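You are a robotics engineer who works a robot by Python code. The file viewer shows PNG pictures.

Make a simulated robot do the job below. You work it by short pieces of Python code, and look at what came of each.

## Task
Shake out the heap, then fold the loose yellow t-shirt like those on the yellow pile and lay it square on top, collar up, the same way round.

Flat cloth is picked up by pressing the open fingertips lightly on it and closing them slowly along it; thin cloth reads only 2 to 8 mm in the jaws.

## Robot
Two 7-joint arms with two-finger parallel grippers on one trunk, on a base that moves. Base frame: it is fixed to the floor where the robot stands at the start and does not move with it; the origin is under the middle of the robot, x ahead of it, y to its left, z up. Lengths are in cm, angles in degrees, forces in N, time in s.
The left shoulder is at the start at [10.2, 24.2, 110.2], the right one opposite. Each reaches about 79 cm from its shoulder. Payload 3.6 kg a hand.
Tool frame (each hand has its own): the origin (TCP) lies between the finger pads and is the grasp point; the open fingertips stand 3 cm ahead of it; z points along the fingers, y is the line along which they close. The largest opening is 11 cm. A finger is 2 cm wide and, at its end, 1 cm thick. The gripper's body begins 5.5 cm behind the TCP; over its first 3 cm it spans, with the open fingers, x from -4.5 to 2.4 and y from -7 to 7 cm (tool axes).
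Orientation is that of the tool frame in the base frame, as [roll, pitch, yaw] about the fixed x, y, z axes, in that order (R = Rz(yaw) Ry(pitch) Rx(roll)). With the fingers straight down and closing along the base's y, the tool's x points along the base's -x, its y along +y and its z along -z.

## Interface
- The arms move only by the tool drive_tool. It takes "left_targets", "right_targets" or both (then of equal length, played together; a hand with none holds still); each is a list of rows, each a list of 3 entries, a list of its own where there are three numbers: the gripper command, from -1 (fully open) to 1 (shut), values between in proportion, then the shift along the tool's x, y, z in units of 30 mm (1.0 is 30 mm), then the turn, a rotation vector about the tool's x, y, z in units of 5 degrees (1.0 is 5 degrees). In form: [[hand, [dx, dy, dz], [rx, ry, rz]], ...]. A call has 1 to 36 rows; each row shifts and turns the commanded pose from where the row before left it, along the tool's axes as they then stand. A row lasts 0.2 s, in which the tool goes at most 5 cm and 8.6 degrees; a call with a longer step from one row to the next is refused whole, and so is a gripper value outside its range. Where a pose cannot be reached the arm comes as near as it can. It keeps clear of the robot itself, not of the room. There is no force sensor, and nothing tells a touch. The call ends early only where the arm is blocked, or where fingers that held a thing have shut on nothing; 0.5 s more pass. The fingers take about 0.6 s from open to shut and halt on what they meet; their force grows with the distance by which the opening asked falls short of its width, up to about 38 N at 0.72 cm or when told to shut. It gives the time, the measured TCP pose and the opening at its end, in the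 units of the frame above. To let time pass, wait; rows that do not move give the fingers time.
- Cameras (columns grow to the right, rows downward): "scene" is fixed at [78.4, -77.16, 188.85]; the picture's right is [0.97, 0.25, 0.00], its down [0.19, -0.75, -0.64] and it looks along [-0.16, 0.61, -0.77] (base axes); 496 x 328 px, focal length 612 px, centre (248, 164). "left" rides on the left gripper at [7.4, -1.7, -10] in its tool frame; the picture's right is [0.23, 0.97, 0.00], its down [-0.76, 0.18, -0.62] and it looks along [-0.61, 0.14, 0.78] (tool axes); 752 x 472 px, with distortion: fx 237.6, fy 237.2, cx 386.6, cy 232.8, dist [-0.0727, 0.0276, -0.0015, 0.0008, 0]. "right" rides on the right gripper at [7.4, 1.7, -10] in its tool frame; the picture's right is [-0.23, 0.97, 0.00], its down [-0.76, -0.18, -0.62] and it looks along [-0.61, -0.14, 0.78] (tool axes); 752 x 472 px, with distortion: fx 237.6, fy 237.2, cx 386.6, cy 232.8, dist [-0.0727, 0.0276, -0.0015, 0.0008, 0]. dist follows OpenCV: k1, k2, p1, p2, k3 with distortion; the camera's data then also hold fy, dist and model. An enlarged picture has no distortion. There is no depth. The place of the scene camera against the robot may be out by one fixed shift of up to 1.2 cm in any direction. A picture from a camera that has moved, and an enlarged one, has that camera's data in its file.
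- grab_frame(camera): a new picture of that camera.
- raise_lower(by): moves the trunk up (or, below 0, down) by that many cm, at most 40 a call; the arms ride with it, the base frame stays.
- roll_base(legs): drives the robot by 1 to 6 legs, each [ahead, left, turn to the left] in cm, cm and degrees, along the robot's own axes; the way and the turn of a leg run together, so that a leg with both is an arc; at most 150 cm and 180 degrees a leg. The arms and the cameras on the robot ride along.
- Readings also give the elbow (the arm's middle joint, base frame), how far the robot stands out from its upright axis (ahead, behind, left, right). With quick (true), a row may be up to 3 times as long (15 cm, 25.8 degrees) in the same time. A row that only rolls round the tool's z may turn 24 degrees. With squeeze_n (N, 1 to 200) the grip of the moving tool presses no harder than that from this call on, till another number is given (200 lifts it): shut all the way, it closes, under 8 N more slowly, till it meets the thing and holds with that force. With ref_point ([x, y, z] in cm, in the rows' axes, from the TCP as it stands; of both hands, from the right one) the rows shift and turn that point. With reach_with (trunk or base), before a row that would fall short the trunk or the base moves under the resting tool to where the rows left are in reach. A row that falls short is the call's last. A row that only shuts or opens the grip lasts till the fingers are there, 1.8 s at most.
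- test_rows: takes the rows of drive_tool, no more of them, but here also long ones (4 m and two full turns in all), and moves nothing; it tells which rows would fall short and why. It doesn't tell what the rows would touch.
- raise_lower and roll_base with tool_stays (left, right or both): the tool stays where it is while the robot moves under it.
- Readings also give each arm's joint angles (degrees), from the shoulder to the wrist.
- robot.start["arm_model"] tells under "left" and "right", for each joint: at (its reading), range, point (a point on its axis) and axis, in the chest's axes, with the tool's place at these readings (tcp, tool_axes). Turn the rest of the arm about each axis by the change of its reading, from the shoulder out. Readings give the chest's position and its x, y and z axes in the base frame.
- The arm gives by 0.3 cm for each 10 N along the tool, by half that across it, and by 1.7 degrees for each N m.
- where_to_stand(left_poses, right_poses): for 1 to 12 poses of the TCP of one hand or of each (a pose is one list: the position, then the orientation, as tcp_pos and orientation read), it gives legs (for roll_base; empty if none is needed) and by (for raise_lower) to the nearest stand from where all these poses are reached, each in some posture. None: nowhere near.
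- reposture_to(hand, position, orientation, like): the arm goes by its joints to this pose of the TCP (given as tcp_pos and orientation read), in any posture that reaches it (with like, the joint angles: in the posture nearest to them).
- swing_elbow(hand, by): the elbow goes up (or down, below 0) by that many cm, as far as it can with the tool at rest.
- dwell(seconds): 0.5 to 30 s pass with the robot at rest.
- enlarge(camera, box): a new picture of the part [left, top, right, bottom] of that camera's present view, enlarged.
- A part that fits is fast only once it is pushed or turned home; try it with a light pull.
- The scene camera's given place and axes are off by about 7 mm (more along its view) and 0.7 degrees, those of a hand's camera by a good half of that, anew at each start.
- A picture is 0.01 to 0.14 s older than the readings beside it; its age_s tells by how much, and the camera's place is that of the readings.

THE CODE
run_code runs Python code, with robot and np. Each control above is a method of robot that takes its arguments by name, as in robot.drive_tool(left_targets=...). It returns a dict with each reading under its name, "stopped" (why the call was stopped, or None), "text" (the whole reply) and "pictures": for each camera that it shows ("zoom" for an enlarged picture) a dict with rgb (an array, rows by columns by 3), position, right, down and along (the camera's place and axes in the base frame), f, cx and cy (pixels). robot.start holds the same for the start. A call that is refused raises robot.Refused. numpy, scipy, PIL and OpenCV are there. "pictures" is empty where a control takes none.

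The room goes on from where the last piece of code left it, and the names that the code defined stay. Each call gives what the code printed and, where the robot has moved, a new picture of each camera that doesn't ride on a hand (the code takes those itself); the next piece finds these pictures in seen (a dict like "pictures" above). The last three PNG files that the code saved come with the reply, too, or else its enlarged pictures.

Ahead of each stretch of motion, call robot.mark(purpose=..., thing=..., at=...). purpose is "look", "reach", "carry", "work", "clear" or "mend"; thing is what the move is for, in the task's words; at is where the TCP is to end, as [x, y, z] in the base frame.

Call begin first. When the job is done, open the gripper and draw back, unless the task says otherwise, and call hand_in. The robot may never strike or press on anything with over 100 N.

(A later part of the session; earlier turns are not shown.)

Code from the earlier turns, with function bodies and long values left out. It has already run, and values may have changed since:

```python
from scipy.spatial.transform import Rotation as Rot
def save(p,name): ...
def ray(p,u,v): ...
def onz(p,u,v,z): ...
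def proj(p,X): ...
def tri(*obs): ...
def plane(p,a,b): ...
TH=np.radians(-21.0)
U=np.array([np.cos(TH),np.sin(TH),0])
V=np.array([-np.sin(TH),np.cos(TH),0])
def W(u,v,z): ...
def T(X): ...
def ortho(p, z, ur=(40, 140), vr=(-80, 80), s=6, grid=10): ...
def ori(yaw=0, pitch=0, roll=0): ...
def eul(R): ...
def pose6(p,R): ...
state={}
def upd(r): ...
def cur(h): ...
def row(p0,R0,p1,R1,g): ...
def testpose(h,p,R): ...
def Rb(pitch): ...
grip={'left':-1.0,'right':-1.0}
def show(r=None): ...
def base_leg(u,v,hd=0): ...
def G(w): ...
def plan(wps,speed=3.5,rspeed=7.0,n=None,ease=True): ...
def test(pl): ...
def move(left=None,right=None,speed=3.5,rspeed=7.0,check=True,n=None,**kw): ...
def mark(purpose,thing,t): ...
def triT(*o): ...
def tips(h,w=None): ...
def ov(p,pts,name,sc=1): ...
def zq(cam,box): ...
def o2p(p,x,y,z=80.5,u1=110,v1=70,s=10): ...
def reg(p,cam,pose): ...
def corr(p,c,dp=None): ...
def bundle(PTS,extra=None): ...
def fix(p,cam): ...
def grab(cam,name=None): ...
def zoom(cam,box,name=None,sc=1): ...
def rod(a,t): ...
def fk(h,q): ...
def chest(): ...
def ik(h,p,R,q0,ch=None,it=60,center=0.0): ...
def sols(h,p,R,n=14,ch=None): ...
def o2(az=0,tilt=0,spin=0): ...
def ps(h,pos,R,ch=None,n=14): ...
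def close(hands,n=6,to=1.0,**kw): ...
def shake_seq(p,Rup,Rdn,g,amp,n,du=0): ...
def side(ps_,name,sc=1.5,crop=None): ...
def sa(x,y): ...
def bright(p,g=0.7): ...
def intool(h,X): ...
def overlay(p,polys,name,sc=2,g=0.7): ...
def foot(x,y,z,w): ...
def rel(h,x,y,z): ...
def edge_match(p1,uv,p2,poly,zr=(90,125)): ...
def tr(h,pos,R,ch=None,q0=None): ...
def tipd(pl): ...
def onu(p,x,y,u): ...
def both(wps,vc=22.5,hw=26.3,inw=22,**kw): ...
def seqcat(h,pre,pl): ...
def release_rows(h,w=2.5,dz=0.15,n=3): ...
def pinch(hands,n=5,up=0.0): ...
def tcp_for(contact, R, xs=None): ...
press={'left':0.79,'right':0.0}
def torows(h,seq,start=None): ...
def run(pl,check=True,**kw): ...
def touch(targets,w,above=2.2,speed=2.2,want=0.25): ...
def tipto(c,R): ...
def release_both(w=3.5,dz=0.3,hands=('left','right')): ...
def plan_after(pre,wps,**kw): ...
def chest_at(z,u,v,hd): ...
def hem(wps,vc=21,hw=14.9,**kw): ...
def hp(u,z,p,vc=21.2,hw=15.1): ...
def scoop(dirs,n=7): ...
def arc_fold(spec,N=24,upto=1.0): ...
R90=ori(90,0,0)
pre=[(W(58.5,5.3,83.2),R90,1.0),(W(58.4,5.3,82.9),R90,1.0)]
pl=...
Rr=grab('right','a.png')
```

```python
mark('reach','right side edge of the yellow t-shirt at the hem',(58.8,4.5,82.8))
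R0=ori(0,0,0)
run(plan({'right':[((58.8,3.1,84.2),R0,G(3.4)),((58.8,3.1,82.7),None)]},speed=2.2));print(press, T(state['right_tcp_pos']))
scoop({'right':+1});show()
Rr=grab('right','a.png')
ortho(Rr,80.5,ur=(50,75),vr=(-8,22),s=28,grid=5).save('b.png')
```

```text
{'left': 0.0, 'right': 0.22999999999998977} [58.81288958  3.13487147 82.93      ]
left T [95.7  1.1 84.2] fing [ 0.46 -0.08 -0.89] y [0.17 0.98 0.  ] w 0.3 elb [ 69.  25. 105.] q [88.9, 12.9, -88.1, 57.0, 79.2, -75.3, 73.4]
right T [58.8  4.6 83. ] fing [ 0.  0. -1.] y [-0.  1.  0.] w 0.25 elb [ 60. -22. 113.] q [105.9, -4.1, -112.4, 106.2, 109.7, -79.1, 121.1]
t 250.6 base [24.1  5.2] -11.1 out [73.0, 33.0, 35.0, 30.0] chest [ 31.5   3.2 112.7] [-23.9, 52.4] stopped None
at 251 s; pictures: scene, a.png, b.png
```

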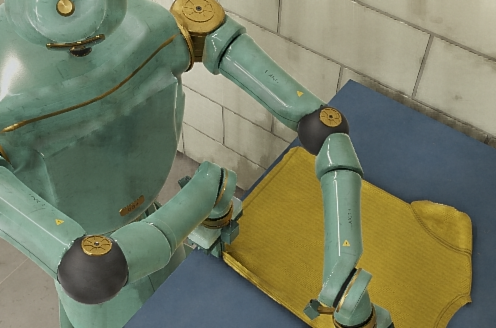

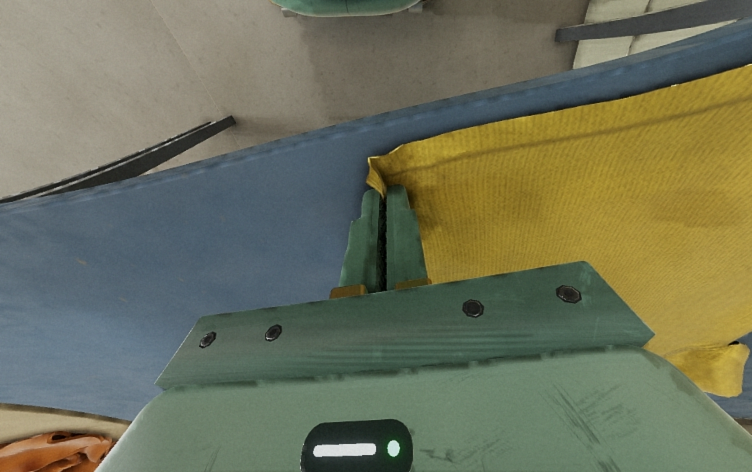

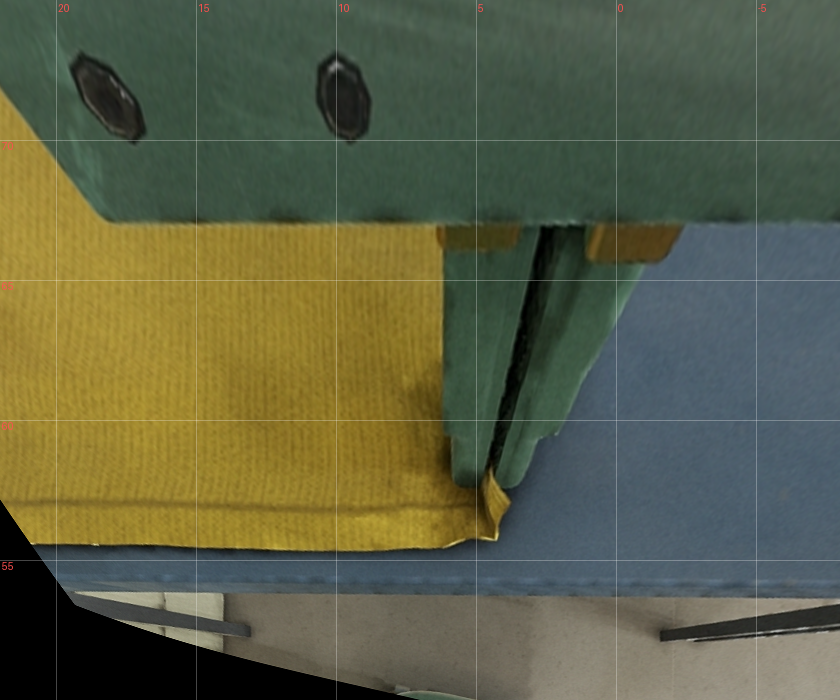

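```python
def rollT(a): 
    Z=Rot.from_euler('z',TH).as_matrix();return Z@Rot.from_euler('x',a,degrees=True).as_matrix()@Z.T
RL=cur('left')[1];RR=cur('right')[1]
sm=lambda x:3*x*x-2*x**3
pl=arc_fold({'left':dict(v1=15.0,du=0.0,dz1=0.8,h=6.2,R=lambda x:rollT(-30*sm(x))@RL),
             'right':dict(v1=12.9,du=0.0,dz1=1.7,h=4.2,R=lambda x:rollT(-35*sm(x))@RR)},N=20)
print(test(pl))
for h in pl: print(h,T(pl[h][-1][0]).round(1))
```

```text
right hand would fall short: row 12, 13, 14, 15, 16, 17, 18, 19 (row 12: joint 2 at its end (1 is at the shoulder); short by 0.6 cm and 2.0 degrees; no clear posture reaches the last pose from here; it does with the base 0.0 cm ahead and 10.0 to the left; it does with the tool turned by [28.0, -11.0, 0.0] degrees about the base axes; with reach_with the robot looks for a place from which the rows are in reach)
left [95.7 16.5 84.5]
right [58.8 14.6 84.1]
at 251 s; pictures: scene
```

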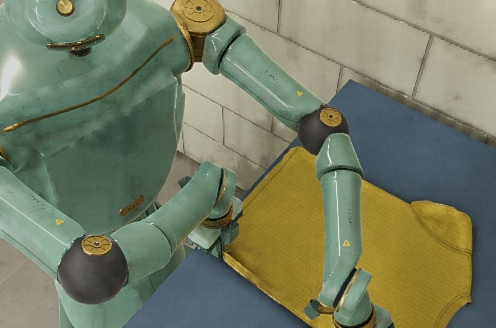

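```python
for rr in (-25,-18,-10,0):
    pl=arc_fold({'left':dict(v1=15.0,du=0.0,dz1=0.8,h=6.2,R=lambda x:rollT(-30*sm(x))@RL),
             'right':dict(v1=12.9,du=0.0,dz1=1.5,h=4.2,R=lambda x:rollT(rr*sm(x))@RR)},N=20)
    print(rr,test(pl)[:200])
tr('left',tuple(T(pl['left'][-1][0])),pl['left'][-1][1])
```

```text
-25 right hand would fall short: row 14, 15, 16, 17, 18 (row 14: joint 2 at its end (1 is at the shoulder); short by 0.7 cm and 2.0 degrees; no clear posture reaches the last pose from here; it does with 
-18 right hand would fall short: row 16, 17, 18 (row 16: joint 2 at its end (1 is at the shoulder); short by 0.5 cm and 1.0 degrees; no clear posture reaches the last pose from here; it does with the base
-10 every row is in reach
0 every row is in reach
left (np.float64(95.66940282871926), np.float64(16.537804485157523), np.float64(84.47306077827858)) [70, 44, -64, 76, 91, -52, 45] err 0.0 margin 67 elb [ 63.  42. 101.]
at 251 s; pictures: scene
```

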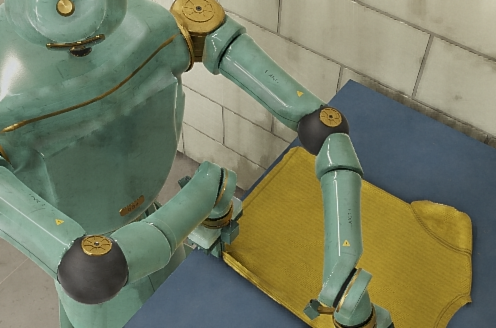

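```python
pl=arc_fold({'left':dict(v1=15.0,du=0.0,dz1=0.8,h=6.2,R=lambda x:rollT(-30*sm(x))@RL),
             'right':dict(v1=12.9,du=0.0,dz1=1.5,h=4.2,R=lambda x:rollT(-10*sm(x))@RR)},N=20)
mark('work','right side of the yellow t-shirt, folded onto its back',tuple(T(pl['left'][-1][0])))
run(pl);show()
Rr=grab('right');Ll=grab('left','c.png')
A=zoom('scene',[200,130,496,328],'a.png',2.6)
ortho(A,81,ur=(50,110),vr=(-5,48),s=16,grid=5).save('a.png')
ortho(Rr,81,ur=(50,75),vr=(0,30),s=28,grid=5).save('b.png')
ortho(Ll,81,ur=(75,110),vr=(0,35),s=24,grid=5).save('c.png')
```

```text
left T [95.7 16.6 84.4] fing [ 0.46 -0.52 -0.72] y [ 0.18  0.85 -0.49] w 0.3 elb [ 63.  42. 102.] q [75.3, 46.1, -72.5, 76.3, 94.4, -47.4, 44.7]
right T [58.8 13.4 84.4] fing [ 0.   -0.17 -0.99] y [-0.    0.99 -0.17] w 0.25 elb [ 58. -12. 110.] q [98.2, -23.3, -104.1, 82.9, 121.8, -105.1, 128.5]
t 255.1 base [24.1  5.2] -11.1 out [70.0, 33.0, 52.0, 31.0] chest [ 31.5   3.3 112.6] [-23.9, 52.4] stopped None
at 255 s; pictures: scene, a.png, b.png, c.png
```

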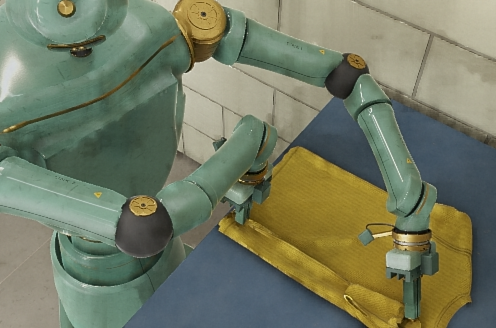

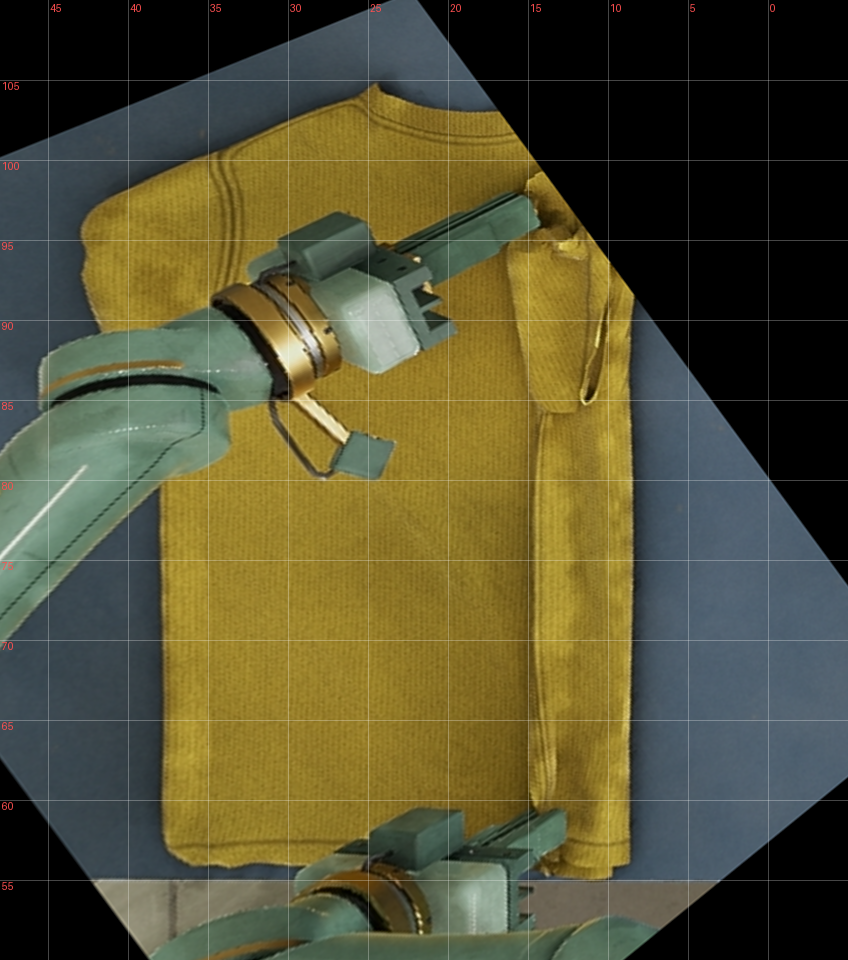

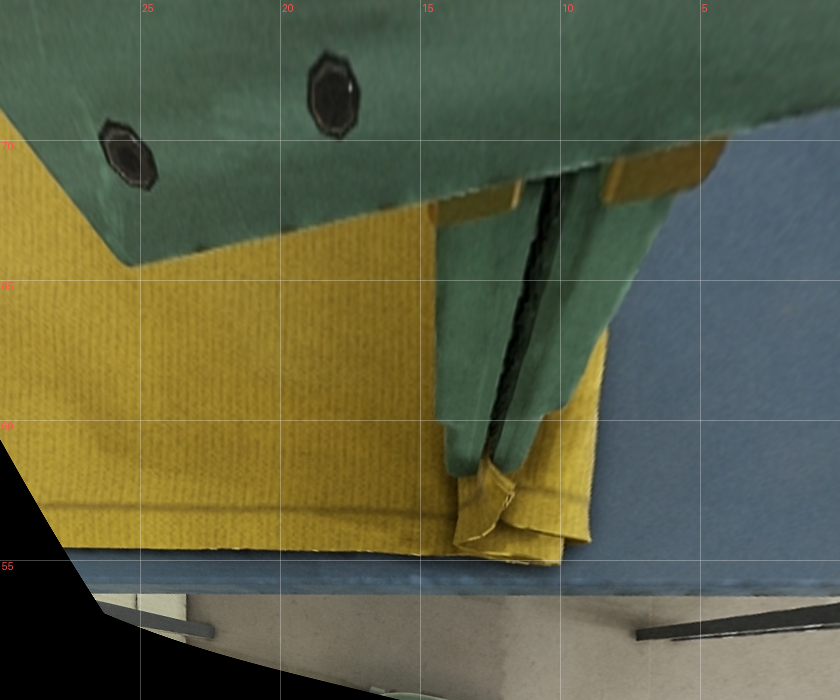

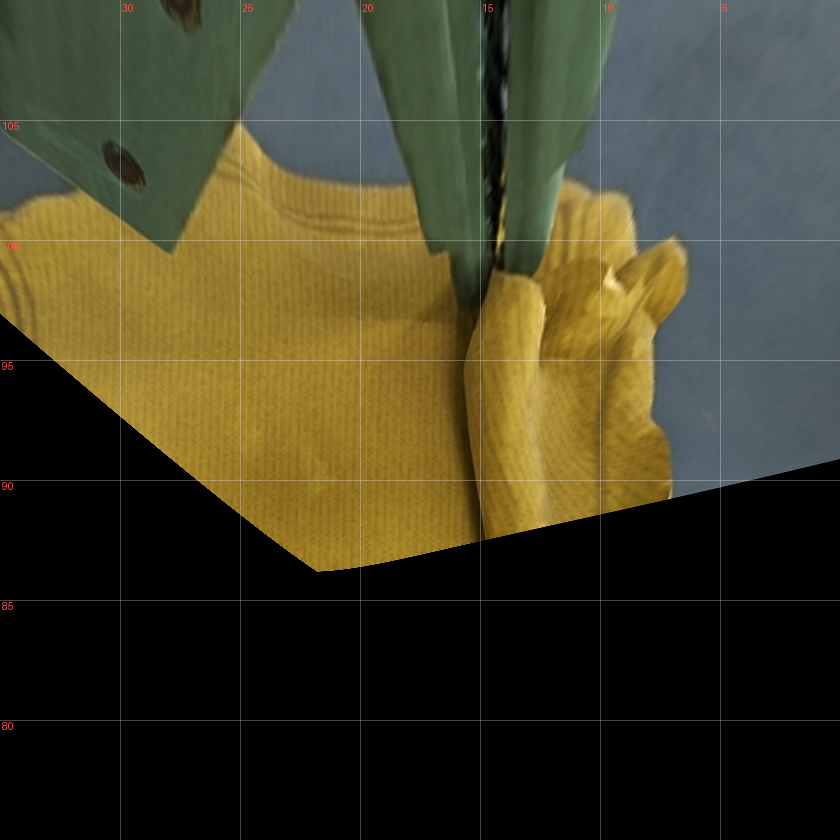

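```python
show()
Ll=grab('left','a.png');Rr=grab('right','b.png')
A=zoom('scene',[210,190,440,328],'c.png',5)
```

```text
left T [95.7 16.6 84.4] fing [ 0.46 -0.52 -0.72] y [ 0.18  0.85 -0.49] w 0.3 elb [ 63.  42. 102.] q [75.3, 46.1, -72.5, 76.3, 94.4, -47.4, 44.7]
right T [58.8 13.4 84.4] fing [ 0.   -0.17 -0.99] y [-0.    0.99 -0.17] w 0.25 elb [ 58. -12. 110.] q [98.2, -23.3, -104.1, 82.9, 121.8, -105.1, 128.5]
t 255.1 base [24.1  5.2] -11.1 out [70.0, 33.0, 52.0, 31.0] chest [ 31.5   3.3 112.6] [-23.9, 52.4] stopped None
at 255 s; pictures: a.png, b.png
```

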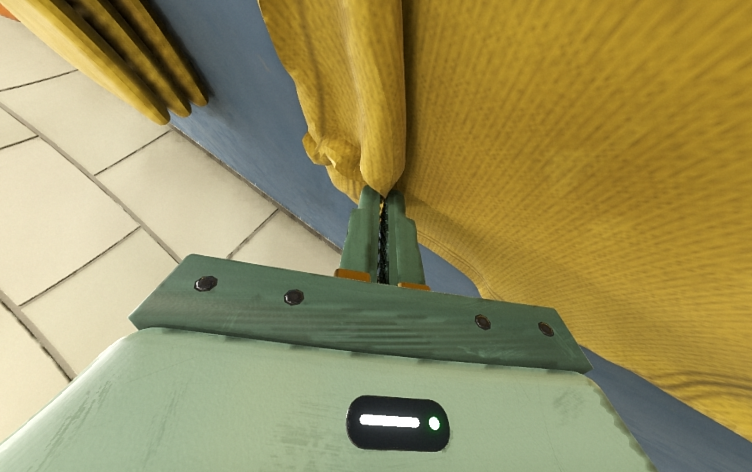

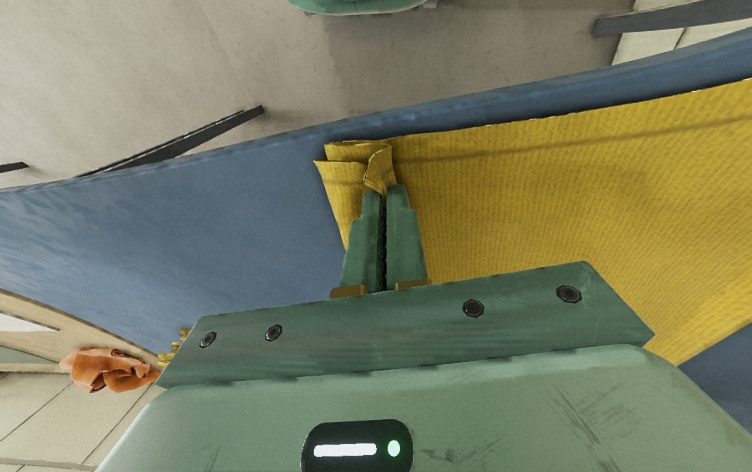

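```python
Z1=zoom('right',[295,115,425,225],'a.png',6)
Z2=zoom('scene',[210,195,280,255],'b.png',10)
Z3=zoom('left',[270,80,440,230],'c.png',5)
```

```text
at 255 s; pictures: none, as the robot has not moved
```

```python
from PIL import Image
for n,Z in (('z1.png',Z1),('z2.png',Z2),('z3.png',Z3)):
    im=Image.fromarray(np.asarray(Z['rgb']).astype('uint8'));print(im.size);im=im.resize((int(im.size[0]*900/max(im.size)),int(im.size[1]*900/max(im.size))),Image.LANCZOS);im.save(n)
```

```text
(752, 472)
(496, 328)
(752, 472)
at 255 s; pictures: z1.png, z2.png, z3.png
```

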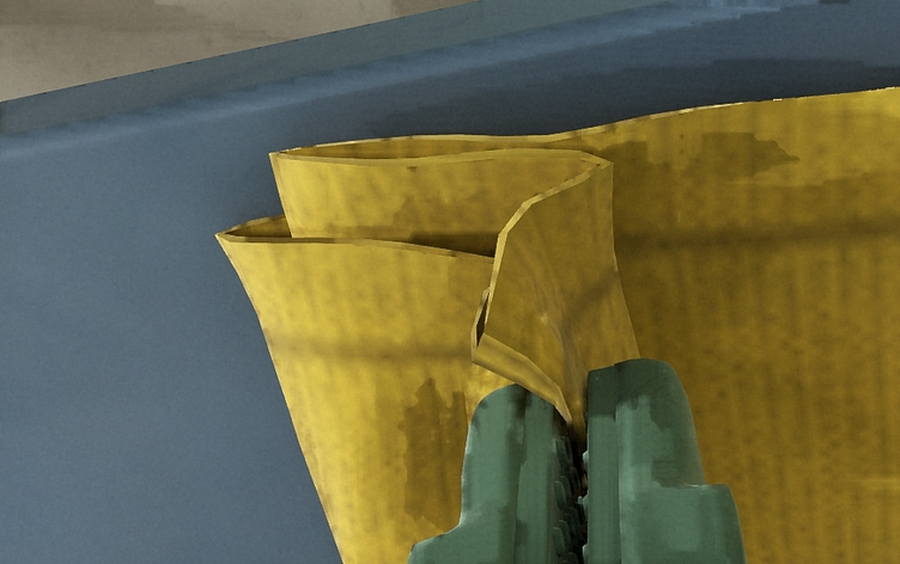

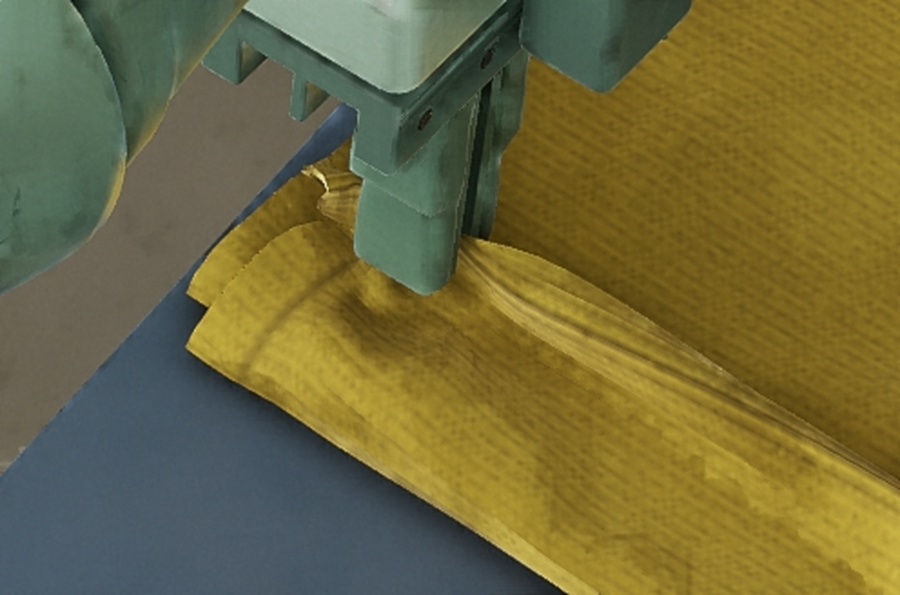

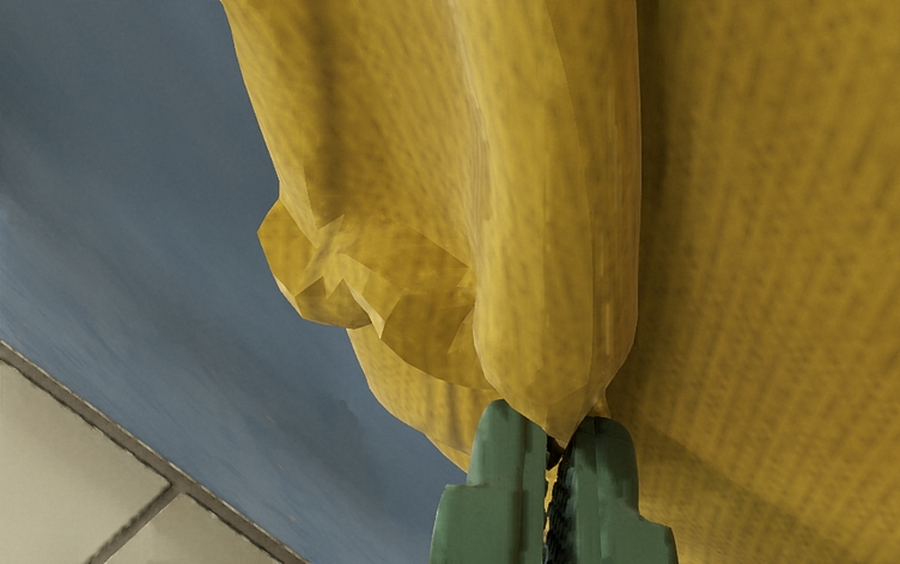

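```python
RL=cur('left')[1];RR=cur('right')[1]
pl=arc_fold({'left':dict(v1=18.4,du=0.0,dz1=0.0,h=3.0,R=lambda x:RL),
             'right':dict(v1=15.6,du=0.0,dz1=-0.1,h=2.2,R=lambda x:rollT(7*sm(x))@RR)},N=10)
mark('work','right side of the yellow t-shirt, folded onto its back',tuple(T(pl['left'][-1][0])))
run(pl);show()
Rr=grab('right');Ll=grab('left')
A=zoom('scene',[200,130,496,328])
ortho(A,81,ur=(50,110),vr=(-5,48),s=16,grid=5).save('a.png')
ortho(Rr,81,ur=(50,75),vr=(0,30),s=28,grid=5).save('b.png')
ortho(Ll,81,ur=(82,110),vr=(0,35),s=24,grid=5).save('c.png')
```

```text
Traceback (most recent call last):
  File "code112", line 2, in <module>
    pl=arc_fold({'left':dict(v1=18.4,du=0.0,dz1=0.0,h=3.0,R=lambda x:RL),
  File "code97", line 11, in arc_fold
    Ri=d['R'](x);seq.append((W(u,v,z)-Ri@np.array([0,0,3.0]),Ri,1.0))
                             ~^^^^^^^
  File "code4", line 4, in W
    def W(u,v,z): return u*U+v*V+z*Z
                                 ~^~
TypeError: unsupported operand type(s) for *: 'float' and 'dict'
at 255 s; pictures: none, as the robot has not moved
```

```python
Z=np.array([0,0,1.0]);print(U,V,T(W(1,2,3)))
RL=cur('left')[1];RR=cur('right')[1]
pl=arc_fold({'left':dict(v1=18.4,du=0.0,dz1=0.0,h=3.0,R=lambda x:RL),
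             'right':dict(v1=15.6,du=0.0,dz1=-0.1,h=2.2,R=lambda x:rollT(7*sm(x))@RR)},N=10)
for h in pl: print(h,T(pl[h][-1][0]).round(1))
mark('work','right side of the yellow t-shirt, folded onto its back',tuple(T(pl['left'][-1][0])))
run(pl);show()
Rr=grab('right');Ll=grab('left')
A=zoom('scene',[200,130,496,328])
ortho(A,81,ur=(50,110),vr=(-5,48),s=16,grid=5).save('a.png')
ortho(Rr,81,ur=(50,75),vr=(0,30),s=28,grid=5).save('b.png')
ortho(Ll,81,ur=(82,110),vr=(0,35),s=24,grid=5).save('c.png')
```

```text
[ 0.93358043 -0.35836795  0.        ] [0.35836795 0.93358043 0.        ] [1. 2. 3.]
left [95.7 19.9 84.4]
right [58.8 15.7 84.3]
left T [95.7 19.9 84.4] fing [ 0.46 -0.51 -0.73] y [ 0.18  0.85 -0.49] w 0.3 elb [ 62.  44. 102.] q [73.6, 49.3, -70.3, 76.0, 98.7, -48.0, 39.0]
right T [58.8 15.8 84.3] fing [ 0.   -0.05 -1.  ] y [-0.    1.   -0.05] w 0.25 elb [ 58. -12. 109.] q [95.6, -23.0, -101.7, 82.4, 116.3, -100.0, 125.7]
t 257.8 base [24.1  5.2] -11.1 out [70.0, 33.0, 53.0, 31.0] chest [ 31.5   3.3 112.6] [-23.9, 52.4] stopped None
at 258 s; pictures: scene, a.png, b.png, c.png
```

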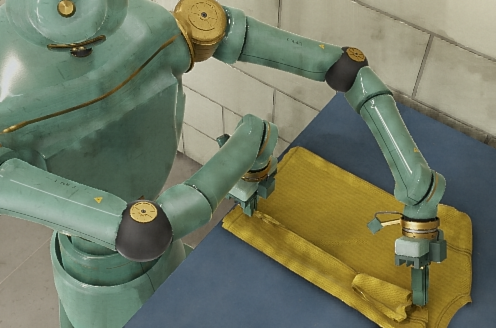

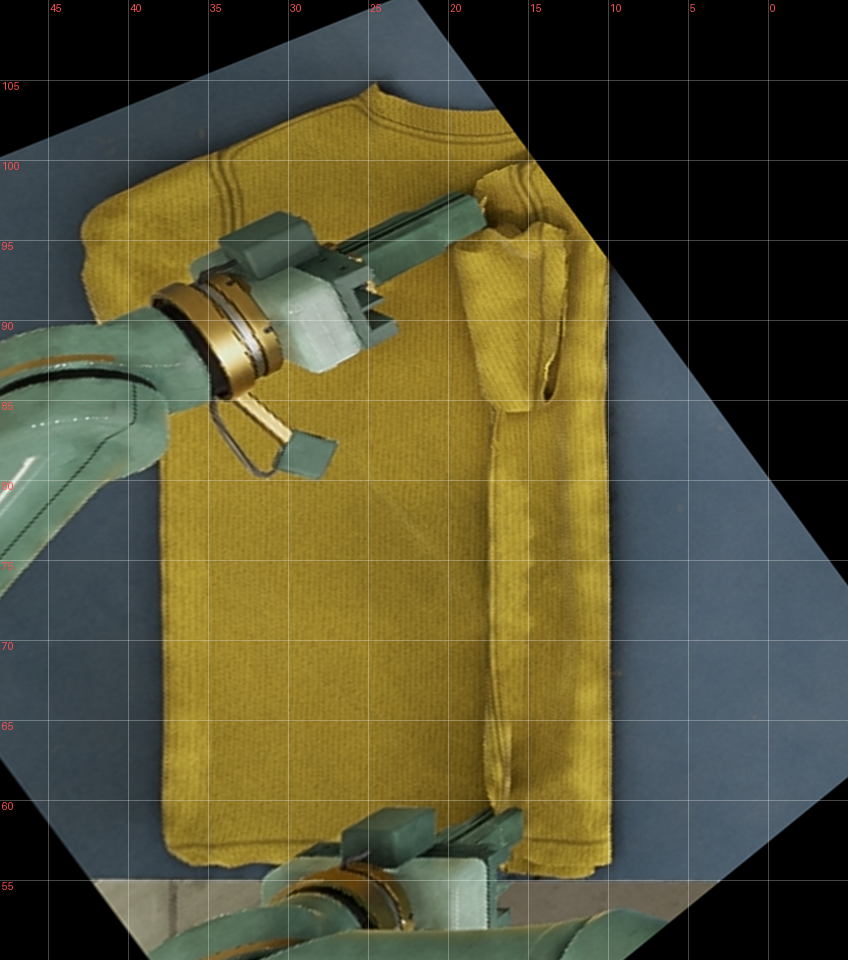

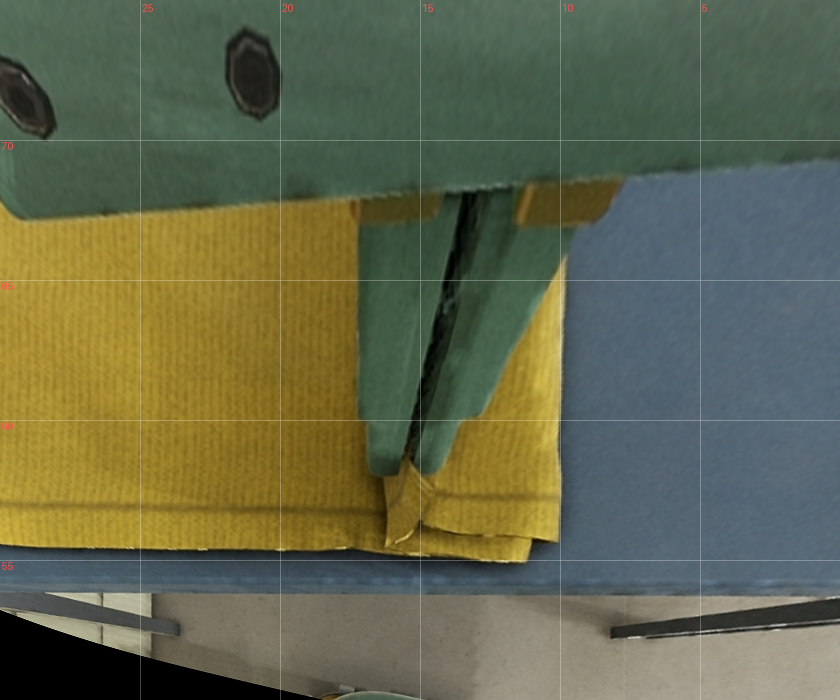

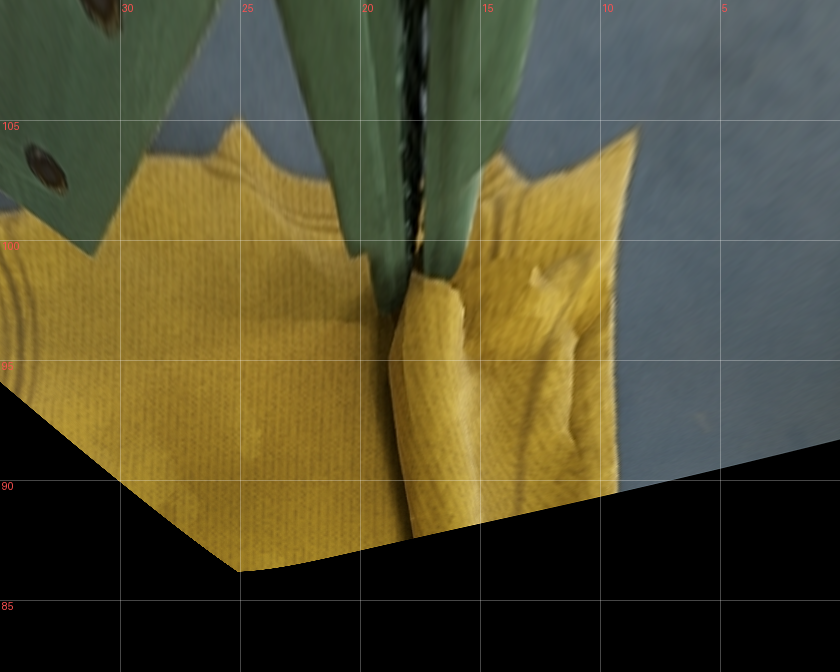

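```python
RL=cur('left')[1];RR=cur('right')[1]
pL=T(cur('left')[0]);pR=T(cur('right')[0])
yl=T(RL[:,1])
pre={'left':[],'right':[]}
for i in range(3):
    k=(i+1)/3
    pre['left'].append((W(*(pL+np.array([0.1,0.8,0.9])*k)),RL,G(0.4+2.4*k)))
    pre['right'].append((W(*(pR+np.array([0,1.2,0.3])*k)),RR,G(0.4+2.4*k)))
pl=plan_after(pre,{'left':[((95.7,22.5,87.0),RL,G(3.5)),((98.5,18,91),o2(-11,28),G(5))],
                   'right':[((58.8,18.6,85.2),ori(0,0,2),G(3.4)),((61.5,17,90),ori(-11,0,0),G(3.4))]})
print(test(pl))
ch=chest_at(112.6,23,17,0)
q=tr('left',(98.5,18,91),o2(-11,28))
tr('left',(95.3,41.5,83),o2(0,28),ch,q);tr('left',(95.3,21,84),rollT(25)@o2(0,28),ch,q)
tr('right',(58.8,37.3,83),ori(0,0,0),ch);tr('right',(58.8,23,84),ori(0,0,30),ch)
```

```text
right hand would fall short: row 5, 6, 7 (row 5: joint 2 at its end (1 is at the shoulder); short by 1.1 cm and 2.0 degrees; another posture of the arm reaches the last pose; with reach_with the robot looks for a place from which the rows are in reach)
left (98.5, 18, 91) [87, 36, -71, 71, 84, -85, 59] err 0.0 margin 59 elb [ 67.  37. 106.]
left (95.3, 41.5, 83) [78, 26, -65, 59, 72, -77, 53] err 0.0 margin 49 elb [ 60.  53. 101.]
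left (95.3, 21, 84) [89, -23, -74, 2, 51, -78, 56] err 0.068 margin 0 elb [ 60.  26. 106.]
right (58.8, 37.3, 83) [84, -23, -93, 70, 107, -108, 129] err 0.051 margin 0 elb [ 59.   8. 103.]
right (58.8, 23, 84) [71, 20, -83, 119, 83, -84, 119] err 0.0 margin 25 elb [ 59. -15.  97.]
at 258 s; pictures: scene
```

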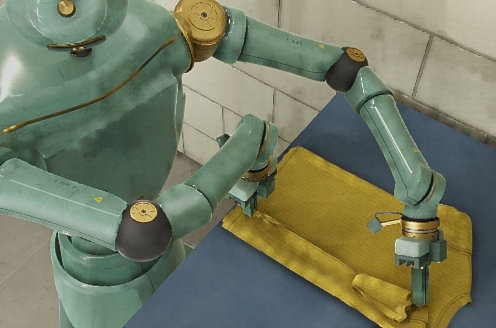

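```python
for b in ((24,19,0),(25,19,2),(25,20,0),(25,17,5),(26,21,-2)):
    ch=chest_at(112.6,*b);print('base',b)
    tr('left',(95.0,41.5,83),o2(0,28),ch,q);tr('left',(95.0,20.5,84.5),rollT(10)@o2(0,30),ch,q)
    tr('right',(58.8,37.2,83),ori(0,0,0),ch);tr('right',(58.8,37.2,83),ori(0,-12,0),ch)
```

```text
base (24, 19, 0)
left (95.0, 41.5, 83) [77, 27, -67, 64, 72, -79, 59] err 0.0 margin 50 elb [ 60.  55. 101.]
left (95.0, 20.5, 84.5) [86, -9, -77, 35, 63, -84, 71] err 0.0 margin 14 elb [ 63.  35. 104.]
right (58.8, 37.2, 83) [87, -20, -96, 78, 109, -105, 133] err 0.0 margin 3 elb [ 61.   8. 104.]
right (58.8, 37.2, 83) [85, -20, -92, 70, 119, -106, 124] err 0.0 margin 3 elb [ 60.   8. 103.]
base (25, 19, 2)
left (95.0, 41.5, 83) [78, 25, -68, 65, 71, -79, 59] err 0.0 margin 48 elb [ 61.  55. 101.]
left (95.0, 20.5, 84.5) [85, -11, -77, 35, 63, -84, 72] err 0.0 margin 12 elb [ 63.  36. 104.]
right (58.8, 37.2, 83) [88, -18, -97, 82, 109, -103, 136] err 0.0 margin 5 elb [ 63.   9. 105.]
right (58.8, 37.2, 83) [86, -18, -94, 75, 119, -104, 127] err 0.0 margin 5 elb [ 63.   8. 104.]
base (25, 20, 0)
left (95.0, 41.5, 83) [77, 28, -68, 68, 71, -80, 62] err 0.0 margin 51 elb [ 61.  56. 101.]
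left (95.0, 20.5, 84.5) [85, -9, -77, 39, 64, -87, 75] err 0.0 margin 14 elb [ 64.  37. 104.]
right (58.8, 37.2, 83) [88, -19, -97, 83, 109, -104, 135] err 0.0 margin 4 elb [ 62.   9. 105.]
right (58.8, 37.2, 83) [86, -18, -94, 75, 119, -105, 126] err 0.0 margin 5 elb [ 62.   8. 104.]
base (25, 17, 5)
left (95.0, 41.5, 83) [78, 21, -67, 59, 72, -78, 54] err 0.0 margin 44 elb [ 60.  53. 101.]
left (95.0, 20.5, 84.5) [86, -15, -77, 30, 63, -81, 67] err 0.0 margin 8 elb [ 62.  34. 105.]
right (58.8, 37.2, 83) [88, -18, -97, 80, 110, -103, 137] err 0.0 margin 5 elb [ 63.   9. 105.]
right (58.8, 37.2, 83) [86, -18, -93, 73, 119, -104, 128] err 0.0 margin 5 elb [ 63.   8. 104.]
base (26, 21, -2)
left (95.0, 41.5, 83) [76, 32, -69, 75, 71, -82, 67] err 0.0 margin 55 elb [ 62.  58. 101.]
left (95.0, 20.5, 84.5) [84, -4, -78, 48, 65, -92, 81] err 0.0 margin 19 elb [ 66.  39. 103.]
right (58.8, 37.2, 83) [88, -19, -98, 85, 109, -104, 136] err 0.0 margin 4 elb [ 63.   9. 105.]
right (58.8, 37.2, 83) [86, -19, -95, 77, 119, -104, 127] err 0.0 margin 4 elb [ 63.   8. 104.]
at 258 s; pictures: none, as the robot has not moved
```

```python
pl=plan_after(pre,{'left':[((95.7,22.5,87.0),RL,G(3.5)),((95.0,25,91),rollT(-8)@o2(-3,28),G(5))],
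                   'right':[((58.8,18.6,85.3),ori(0,0,7),G(3.4)),((59,20,89.5),ori(0,0,12),G(3.4))]})
mark('clear','right side of the yellow t-shirt',(95,25,91))
r=run(pl)
if r is not None:
    show()
    mark('reach','left sleeve and left side edge of the yellow t-shirt',(95,41.5,83))
    upd(robot.roll_base(legs=[base_leg(25,20,1)],tool_stays='both'));show()
Rr=grab('right');Ll=grab('left')
A=zoom('scene',[200,130,496,328])
ortho(A,81,ur=(50,110),vr=(-5,48),s=16,grid=5).save('a.png')
ortho(Rr,81,ur=(50,80),vr=(0,42),s=22,grid=5).save('b.png')
ortho(Ll,81,ur=(82,110),vr=(5,48),s=22,grid=5).save('c.png')
```

```text
left T [95. 25. 91.] fing [ 0.47 -0.15 -0.87] y [ 0.05  0.99 -0.14] w 5.0 elb [ 63.  45. 108.] q [87.8, 52.9, -77.3, 85.3, 89.3, -75.8, 66.2]
right T [59.  19.9 89.4] fing [ 0.    0.21 -0.98] y [0.   0.98 0.21] w 3.25 elb [ 56. -12. 101.] q [76.9, -21.5, -79.5, 86.3, 103.1, -116.6, 129.5]
t 260.9 base [24.1  5.2] -11.1 out [68.0, 33.0, 54.0, 31.0] chest [ 31.5   3.3 112.6] [-23.9, 52.4] stopped None
left T [95.  24.7 91. ] fing [ 0.47 -0.15 -0.87] y [ 0.05  0.99 -0.14] w 5.0 elb [ 65.  47. 108.] q [92.7, 11.2, -82.0, 61.6, 85.2, -78.4, 73.6]
right T [59.  19.6 89.4] fing [ 0.    0.21 -0.98] y [0.   0.98 0.21] w 3.25 elb [ 63. -12. 100.] q [77.1, 19.1, -76.5, 127.6, 110.5, -118.1, 143.2]
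t 264.6 base [25.3 19.1] 0.8 out [72.0, 32.0, 34.0, 38.0] chest [ 32.6  19.4 112.6] [-23.9, 52.4] stopped None
at 265 s; pictures: scene, a.png, b.png, c.png
```

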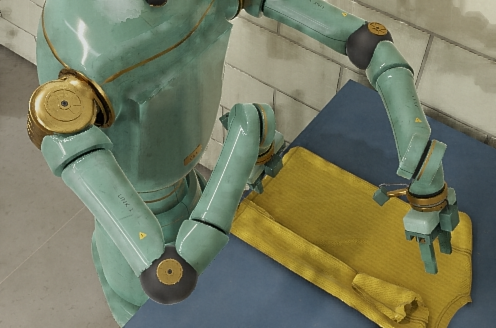

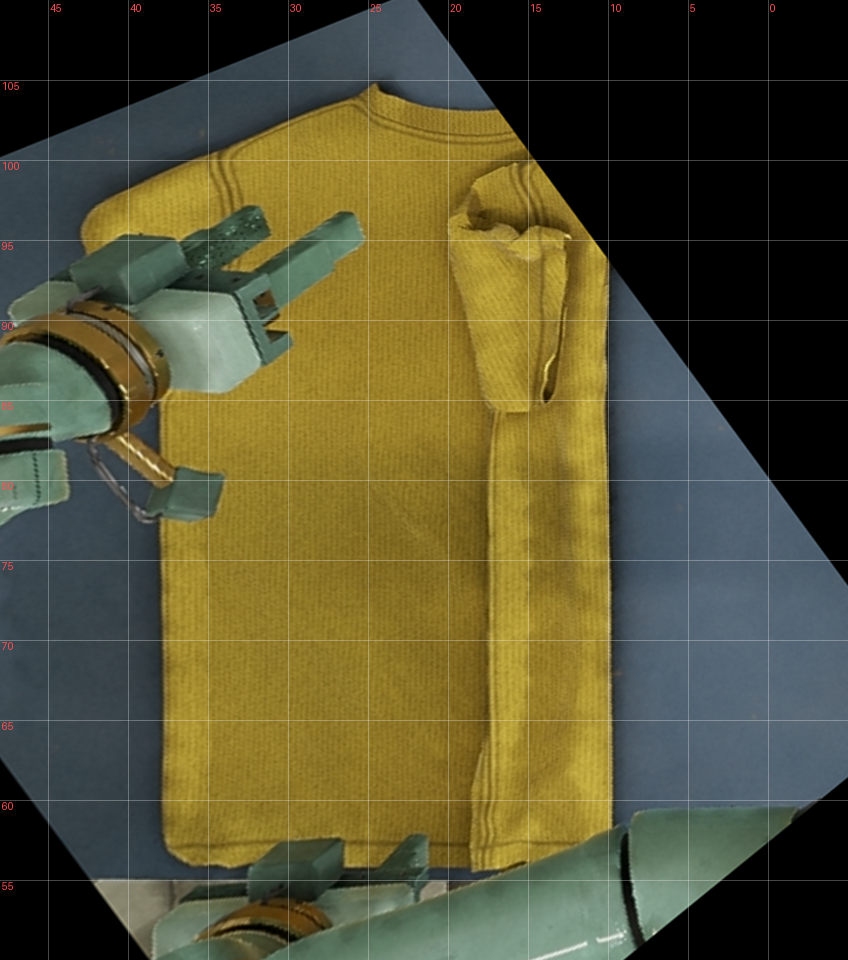

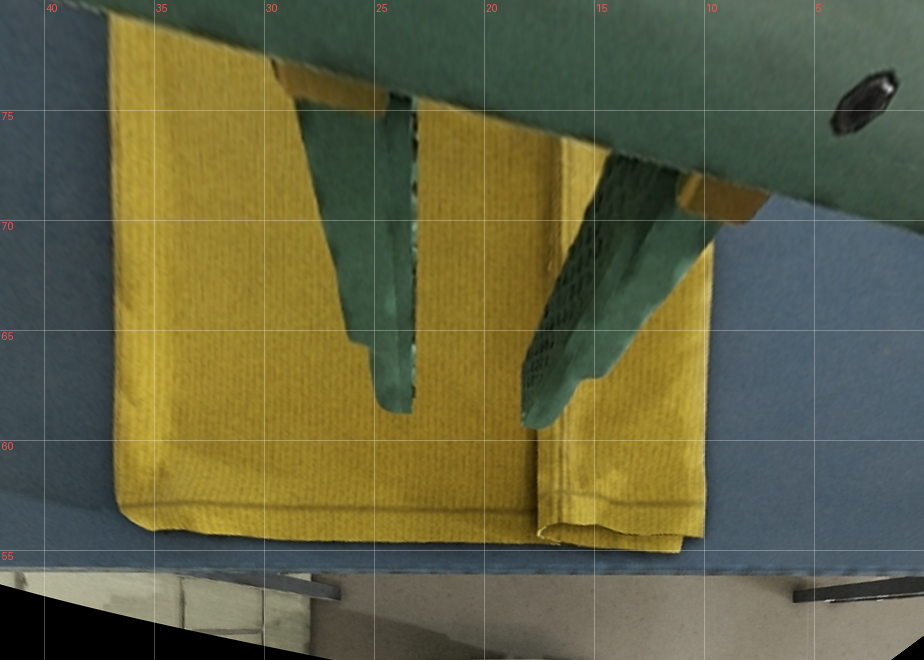

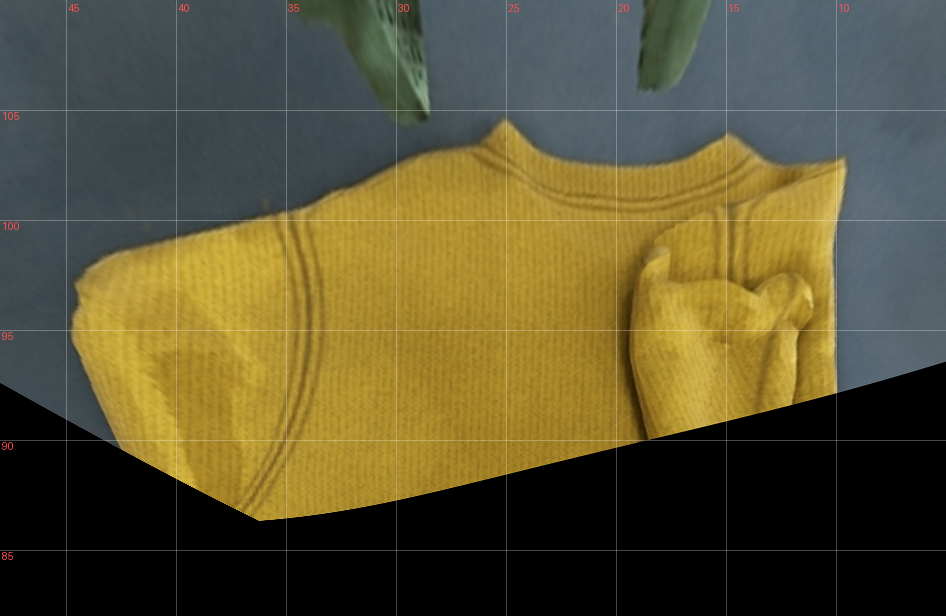

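```python
mark('reach','left sleeve and left side edge of the yellow t-shirt',(95,41.5,83))
r=move(left=[((95.3,41.0,87.3),o2(5,28),G(5.5))],right=[((58.8,36.3,86),ori(0,0,1),G(3.4))])
show()
Rr=grab('right');Ll=grab('left','a.png')
ortho(Rr,80.5,ur=(50,72),vr=(22,48),s=28,grid=5).save('b.png')
ortho(Ll,81,ur=(82,106),vr=(25,52),s=28,grid=5).save('c.png')
```

```text
left T [95.3 41.1 87.2] fing [ 0.47  0.04 -0.88] y [-0.08  1.   -0.  ] w 5.3 elb [ 62.  56. 106.] q [89.5, 28.3, -83.5, 68.4, 81.5, -79.0, 71.1]
right T [58.8 36.3 86. ] fing [ 0.    0.02 -1.  ] y [0.   1.   0.02] w 3.25 elb [ 62.   7. 102.] q [80.3, -16.7, -85.9, 86.4, 109.6, -120.8, 143.0]
t 266.4 base [25.3 19.1] 0.8 out [73.0, 32.0, 43.0, 31.0] chest [ 32.6  19.4 112.6] [-23.9, 52.4] stopped None
at 266 s; pictures: scene, a.png, b.png, c.png
```

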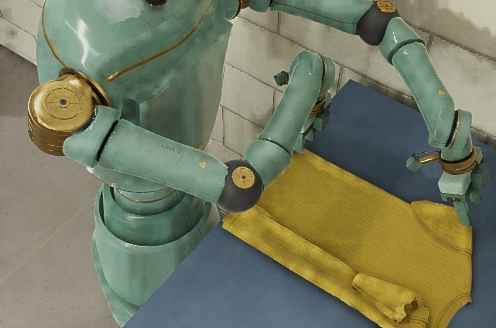

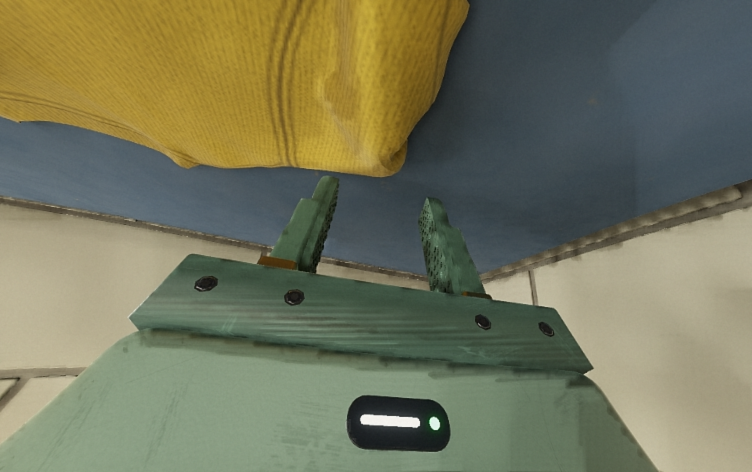

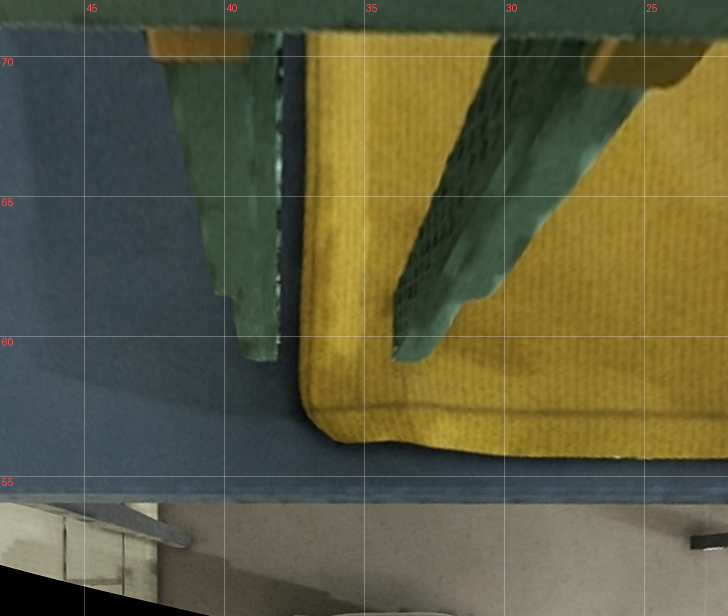

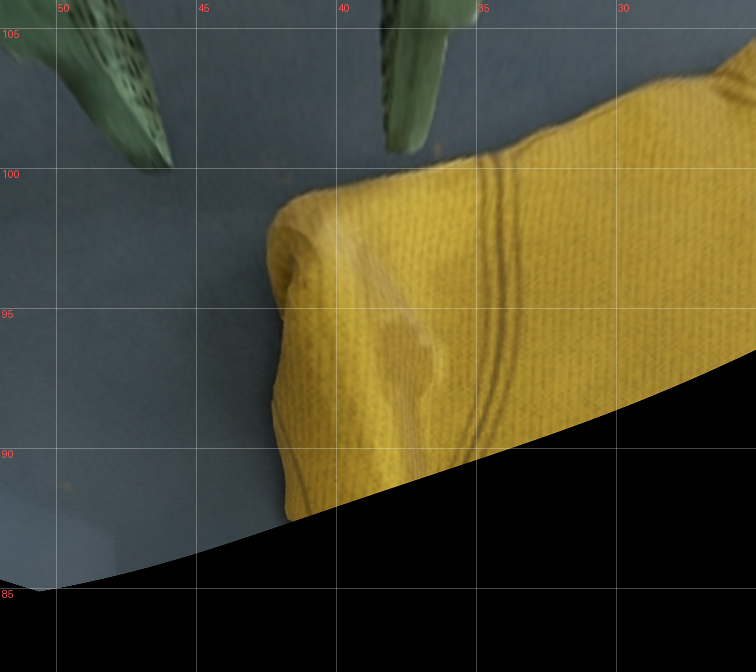

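```python
RLp=o2(3,28)
tcl=tcp_for((95.3,41.3,80.25),RLp);print(tcl)
mark('reach','left sleeve and left side edge of the yellow t-shirt',tcl)
r=run(plan({'left':[((tcl[0],tcl[1],tcl[2]+2.0),RLp,G(5.5)),(tcl,None)],'right':[((59.0,36.6,84.3),ori(0,0,0),G(3.4)),((59.0,36.6,82.75),None)]},speed=2.2))
print(press);show()
Ll=grab('left','a.png');Rr=grab('right','b.png')
```

```text
(np.float64(94.68707928450631), np.float64(41.2678781864244), np.float64(83.32136718508409))
{'left': 0.2886328149159141, 'right': 0.269999999999996}
left T [94.7 41.2 83.6] fing [ 0.47  0.02 -0.88] y [-0.06  1.   -0.  ] w 5.3 elb [ 62.  56. 104.] q [85.6, 28.7, -83.9, 68.3, 77.4, -74.0, 69.0]
right T [58.9 36.6 83. ] fing [-0.  0. -1.] y [-0.  1.  0.] w 3.25 elb [ 61.   8. 100.] q [75.9, -17.6, -87.1, 82.5, 104.7, -119.9, 139.3]
t 267.7 base [25.3 19.1] 0.8 out [72.0, 32.0, 43.0, 31.0] chest [ 32.6  19.4 112.7] [-23.9, 52.4] stopped None
at 268 s; pictures: scene, a.png, b.png
```

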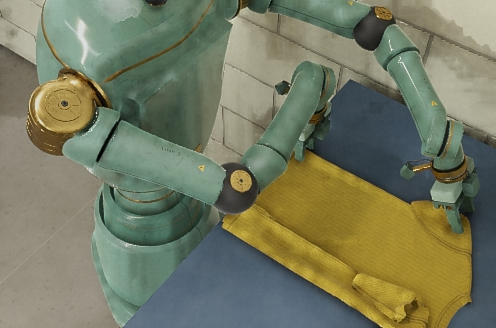

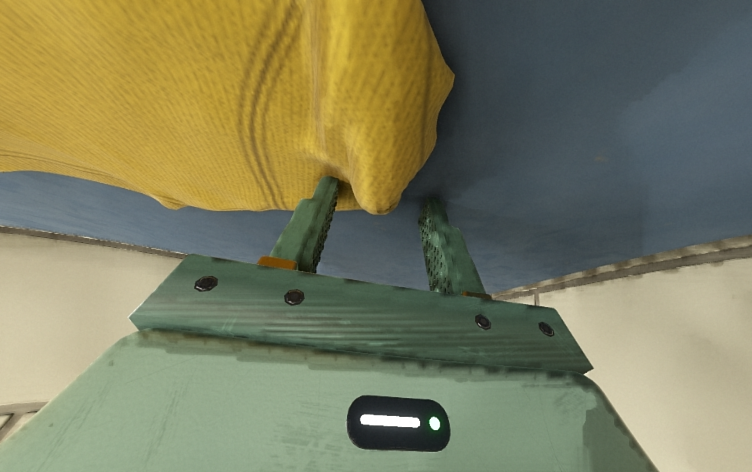

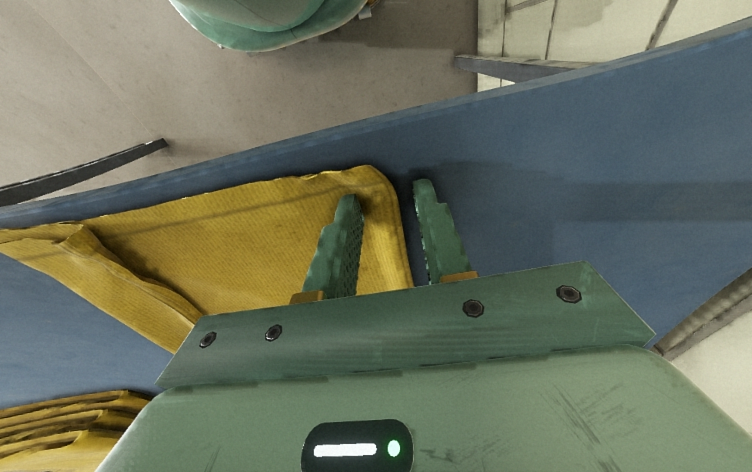

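```python
scoop({'left':-1,'right':-1});show()
RL=cur('left')[1];RR=cur('right')[1]
for rl in (25,15,8):
    pl=arc_fold({'left':dict(v1=21.3,du=0.0,dz1=1.8,h=6.8,R=lambda x:rollT(rl*sm(x))@RL),
             'right':dict(v1=25.1,du=0.0,dz1=1.6,h=4.6,R=lambda x:rollT(30*sm(x))@RR)},N=20)
    print(rl,test(pl)[:250])
Ll=grab('left','a.png');Rr=grab('right','b.png')
```

```text
left T [94.8 38.8 83.6] fing [ 0.48  0.03 -0.88] y [-0.06  1.    0.  ] w 0.38 elb [ 62.  55. 104.] q [85.8, 25.5, -84.2, 67.4, 76.2, -75.4, 71.8]
right T [58.9 35.3 83. ] fing [ 0.  0. -1.] y [-0.01  1.    0.  ] w 0.25 elb [ 61.   6. 100.] q [76.4, -15.0, -87.5, 86.3, 105.3, -119.9, 140.4]
t 269.8 base [25.3 19.1] 0.8 out [72.0, 32.0, 42.0, 31.0] chest [ 32.6  19.5 112.6] [-23.9, 52.4] stopped None
25 left hand would fall short: row 18, 19 (row 18: joint 2 at its end (1 is at the shoulder); short by 0.9 cm and 1.0 degrees; the last pose is in reach with the trunk moved by -15.0 cm; with reach_with the robot looks for a place from which the rows ar
15 every row is in reach
8 every row is in reach
at 270 s; pictures: scene, a.png, b.png
```

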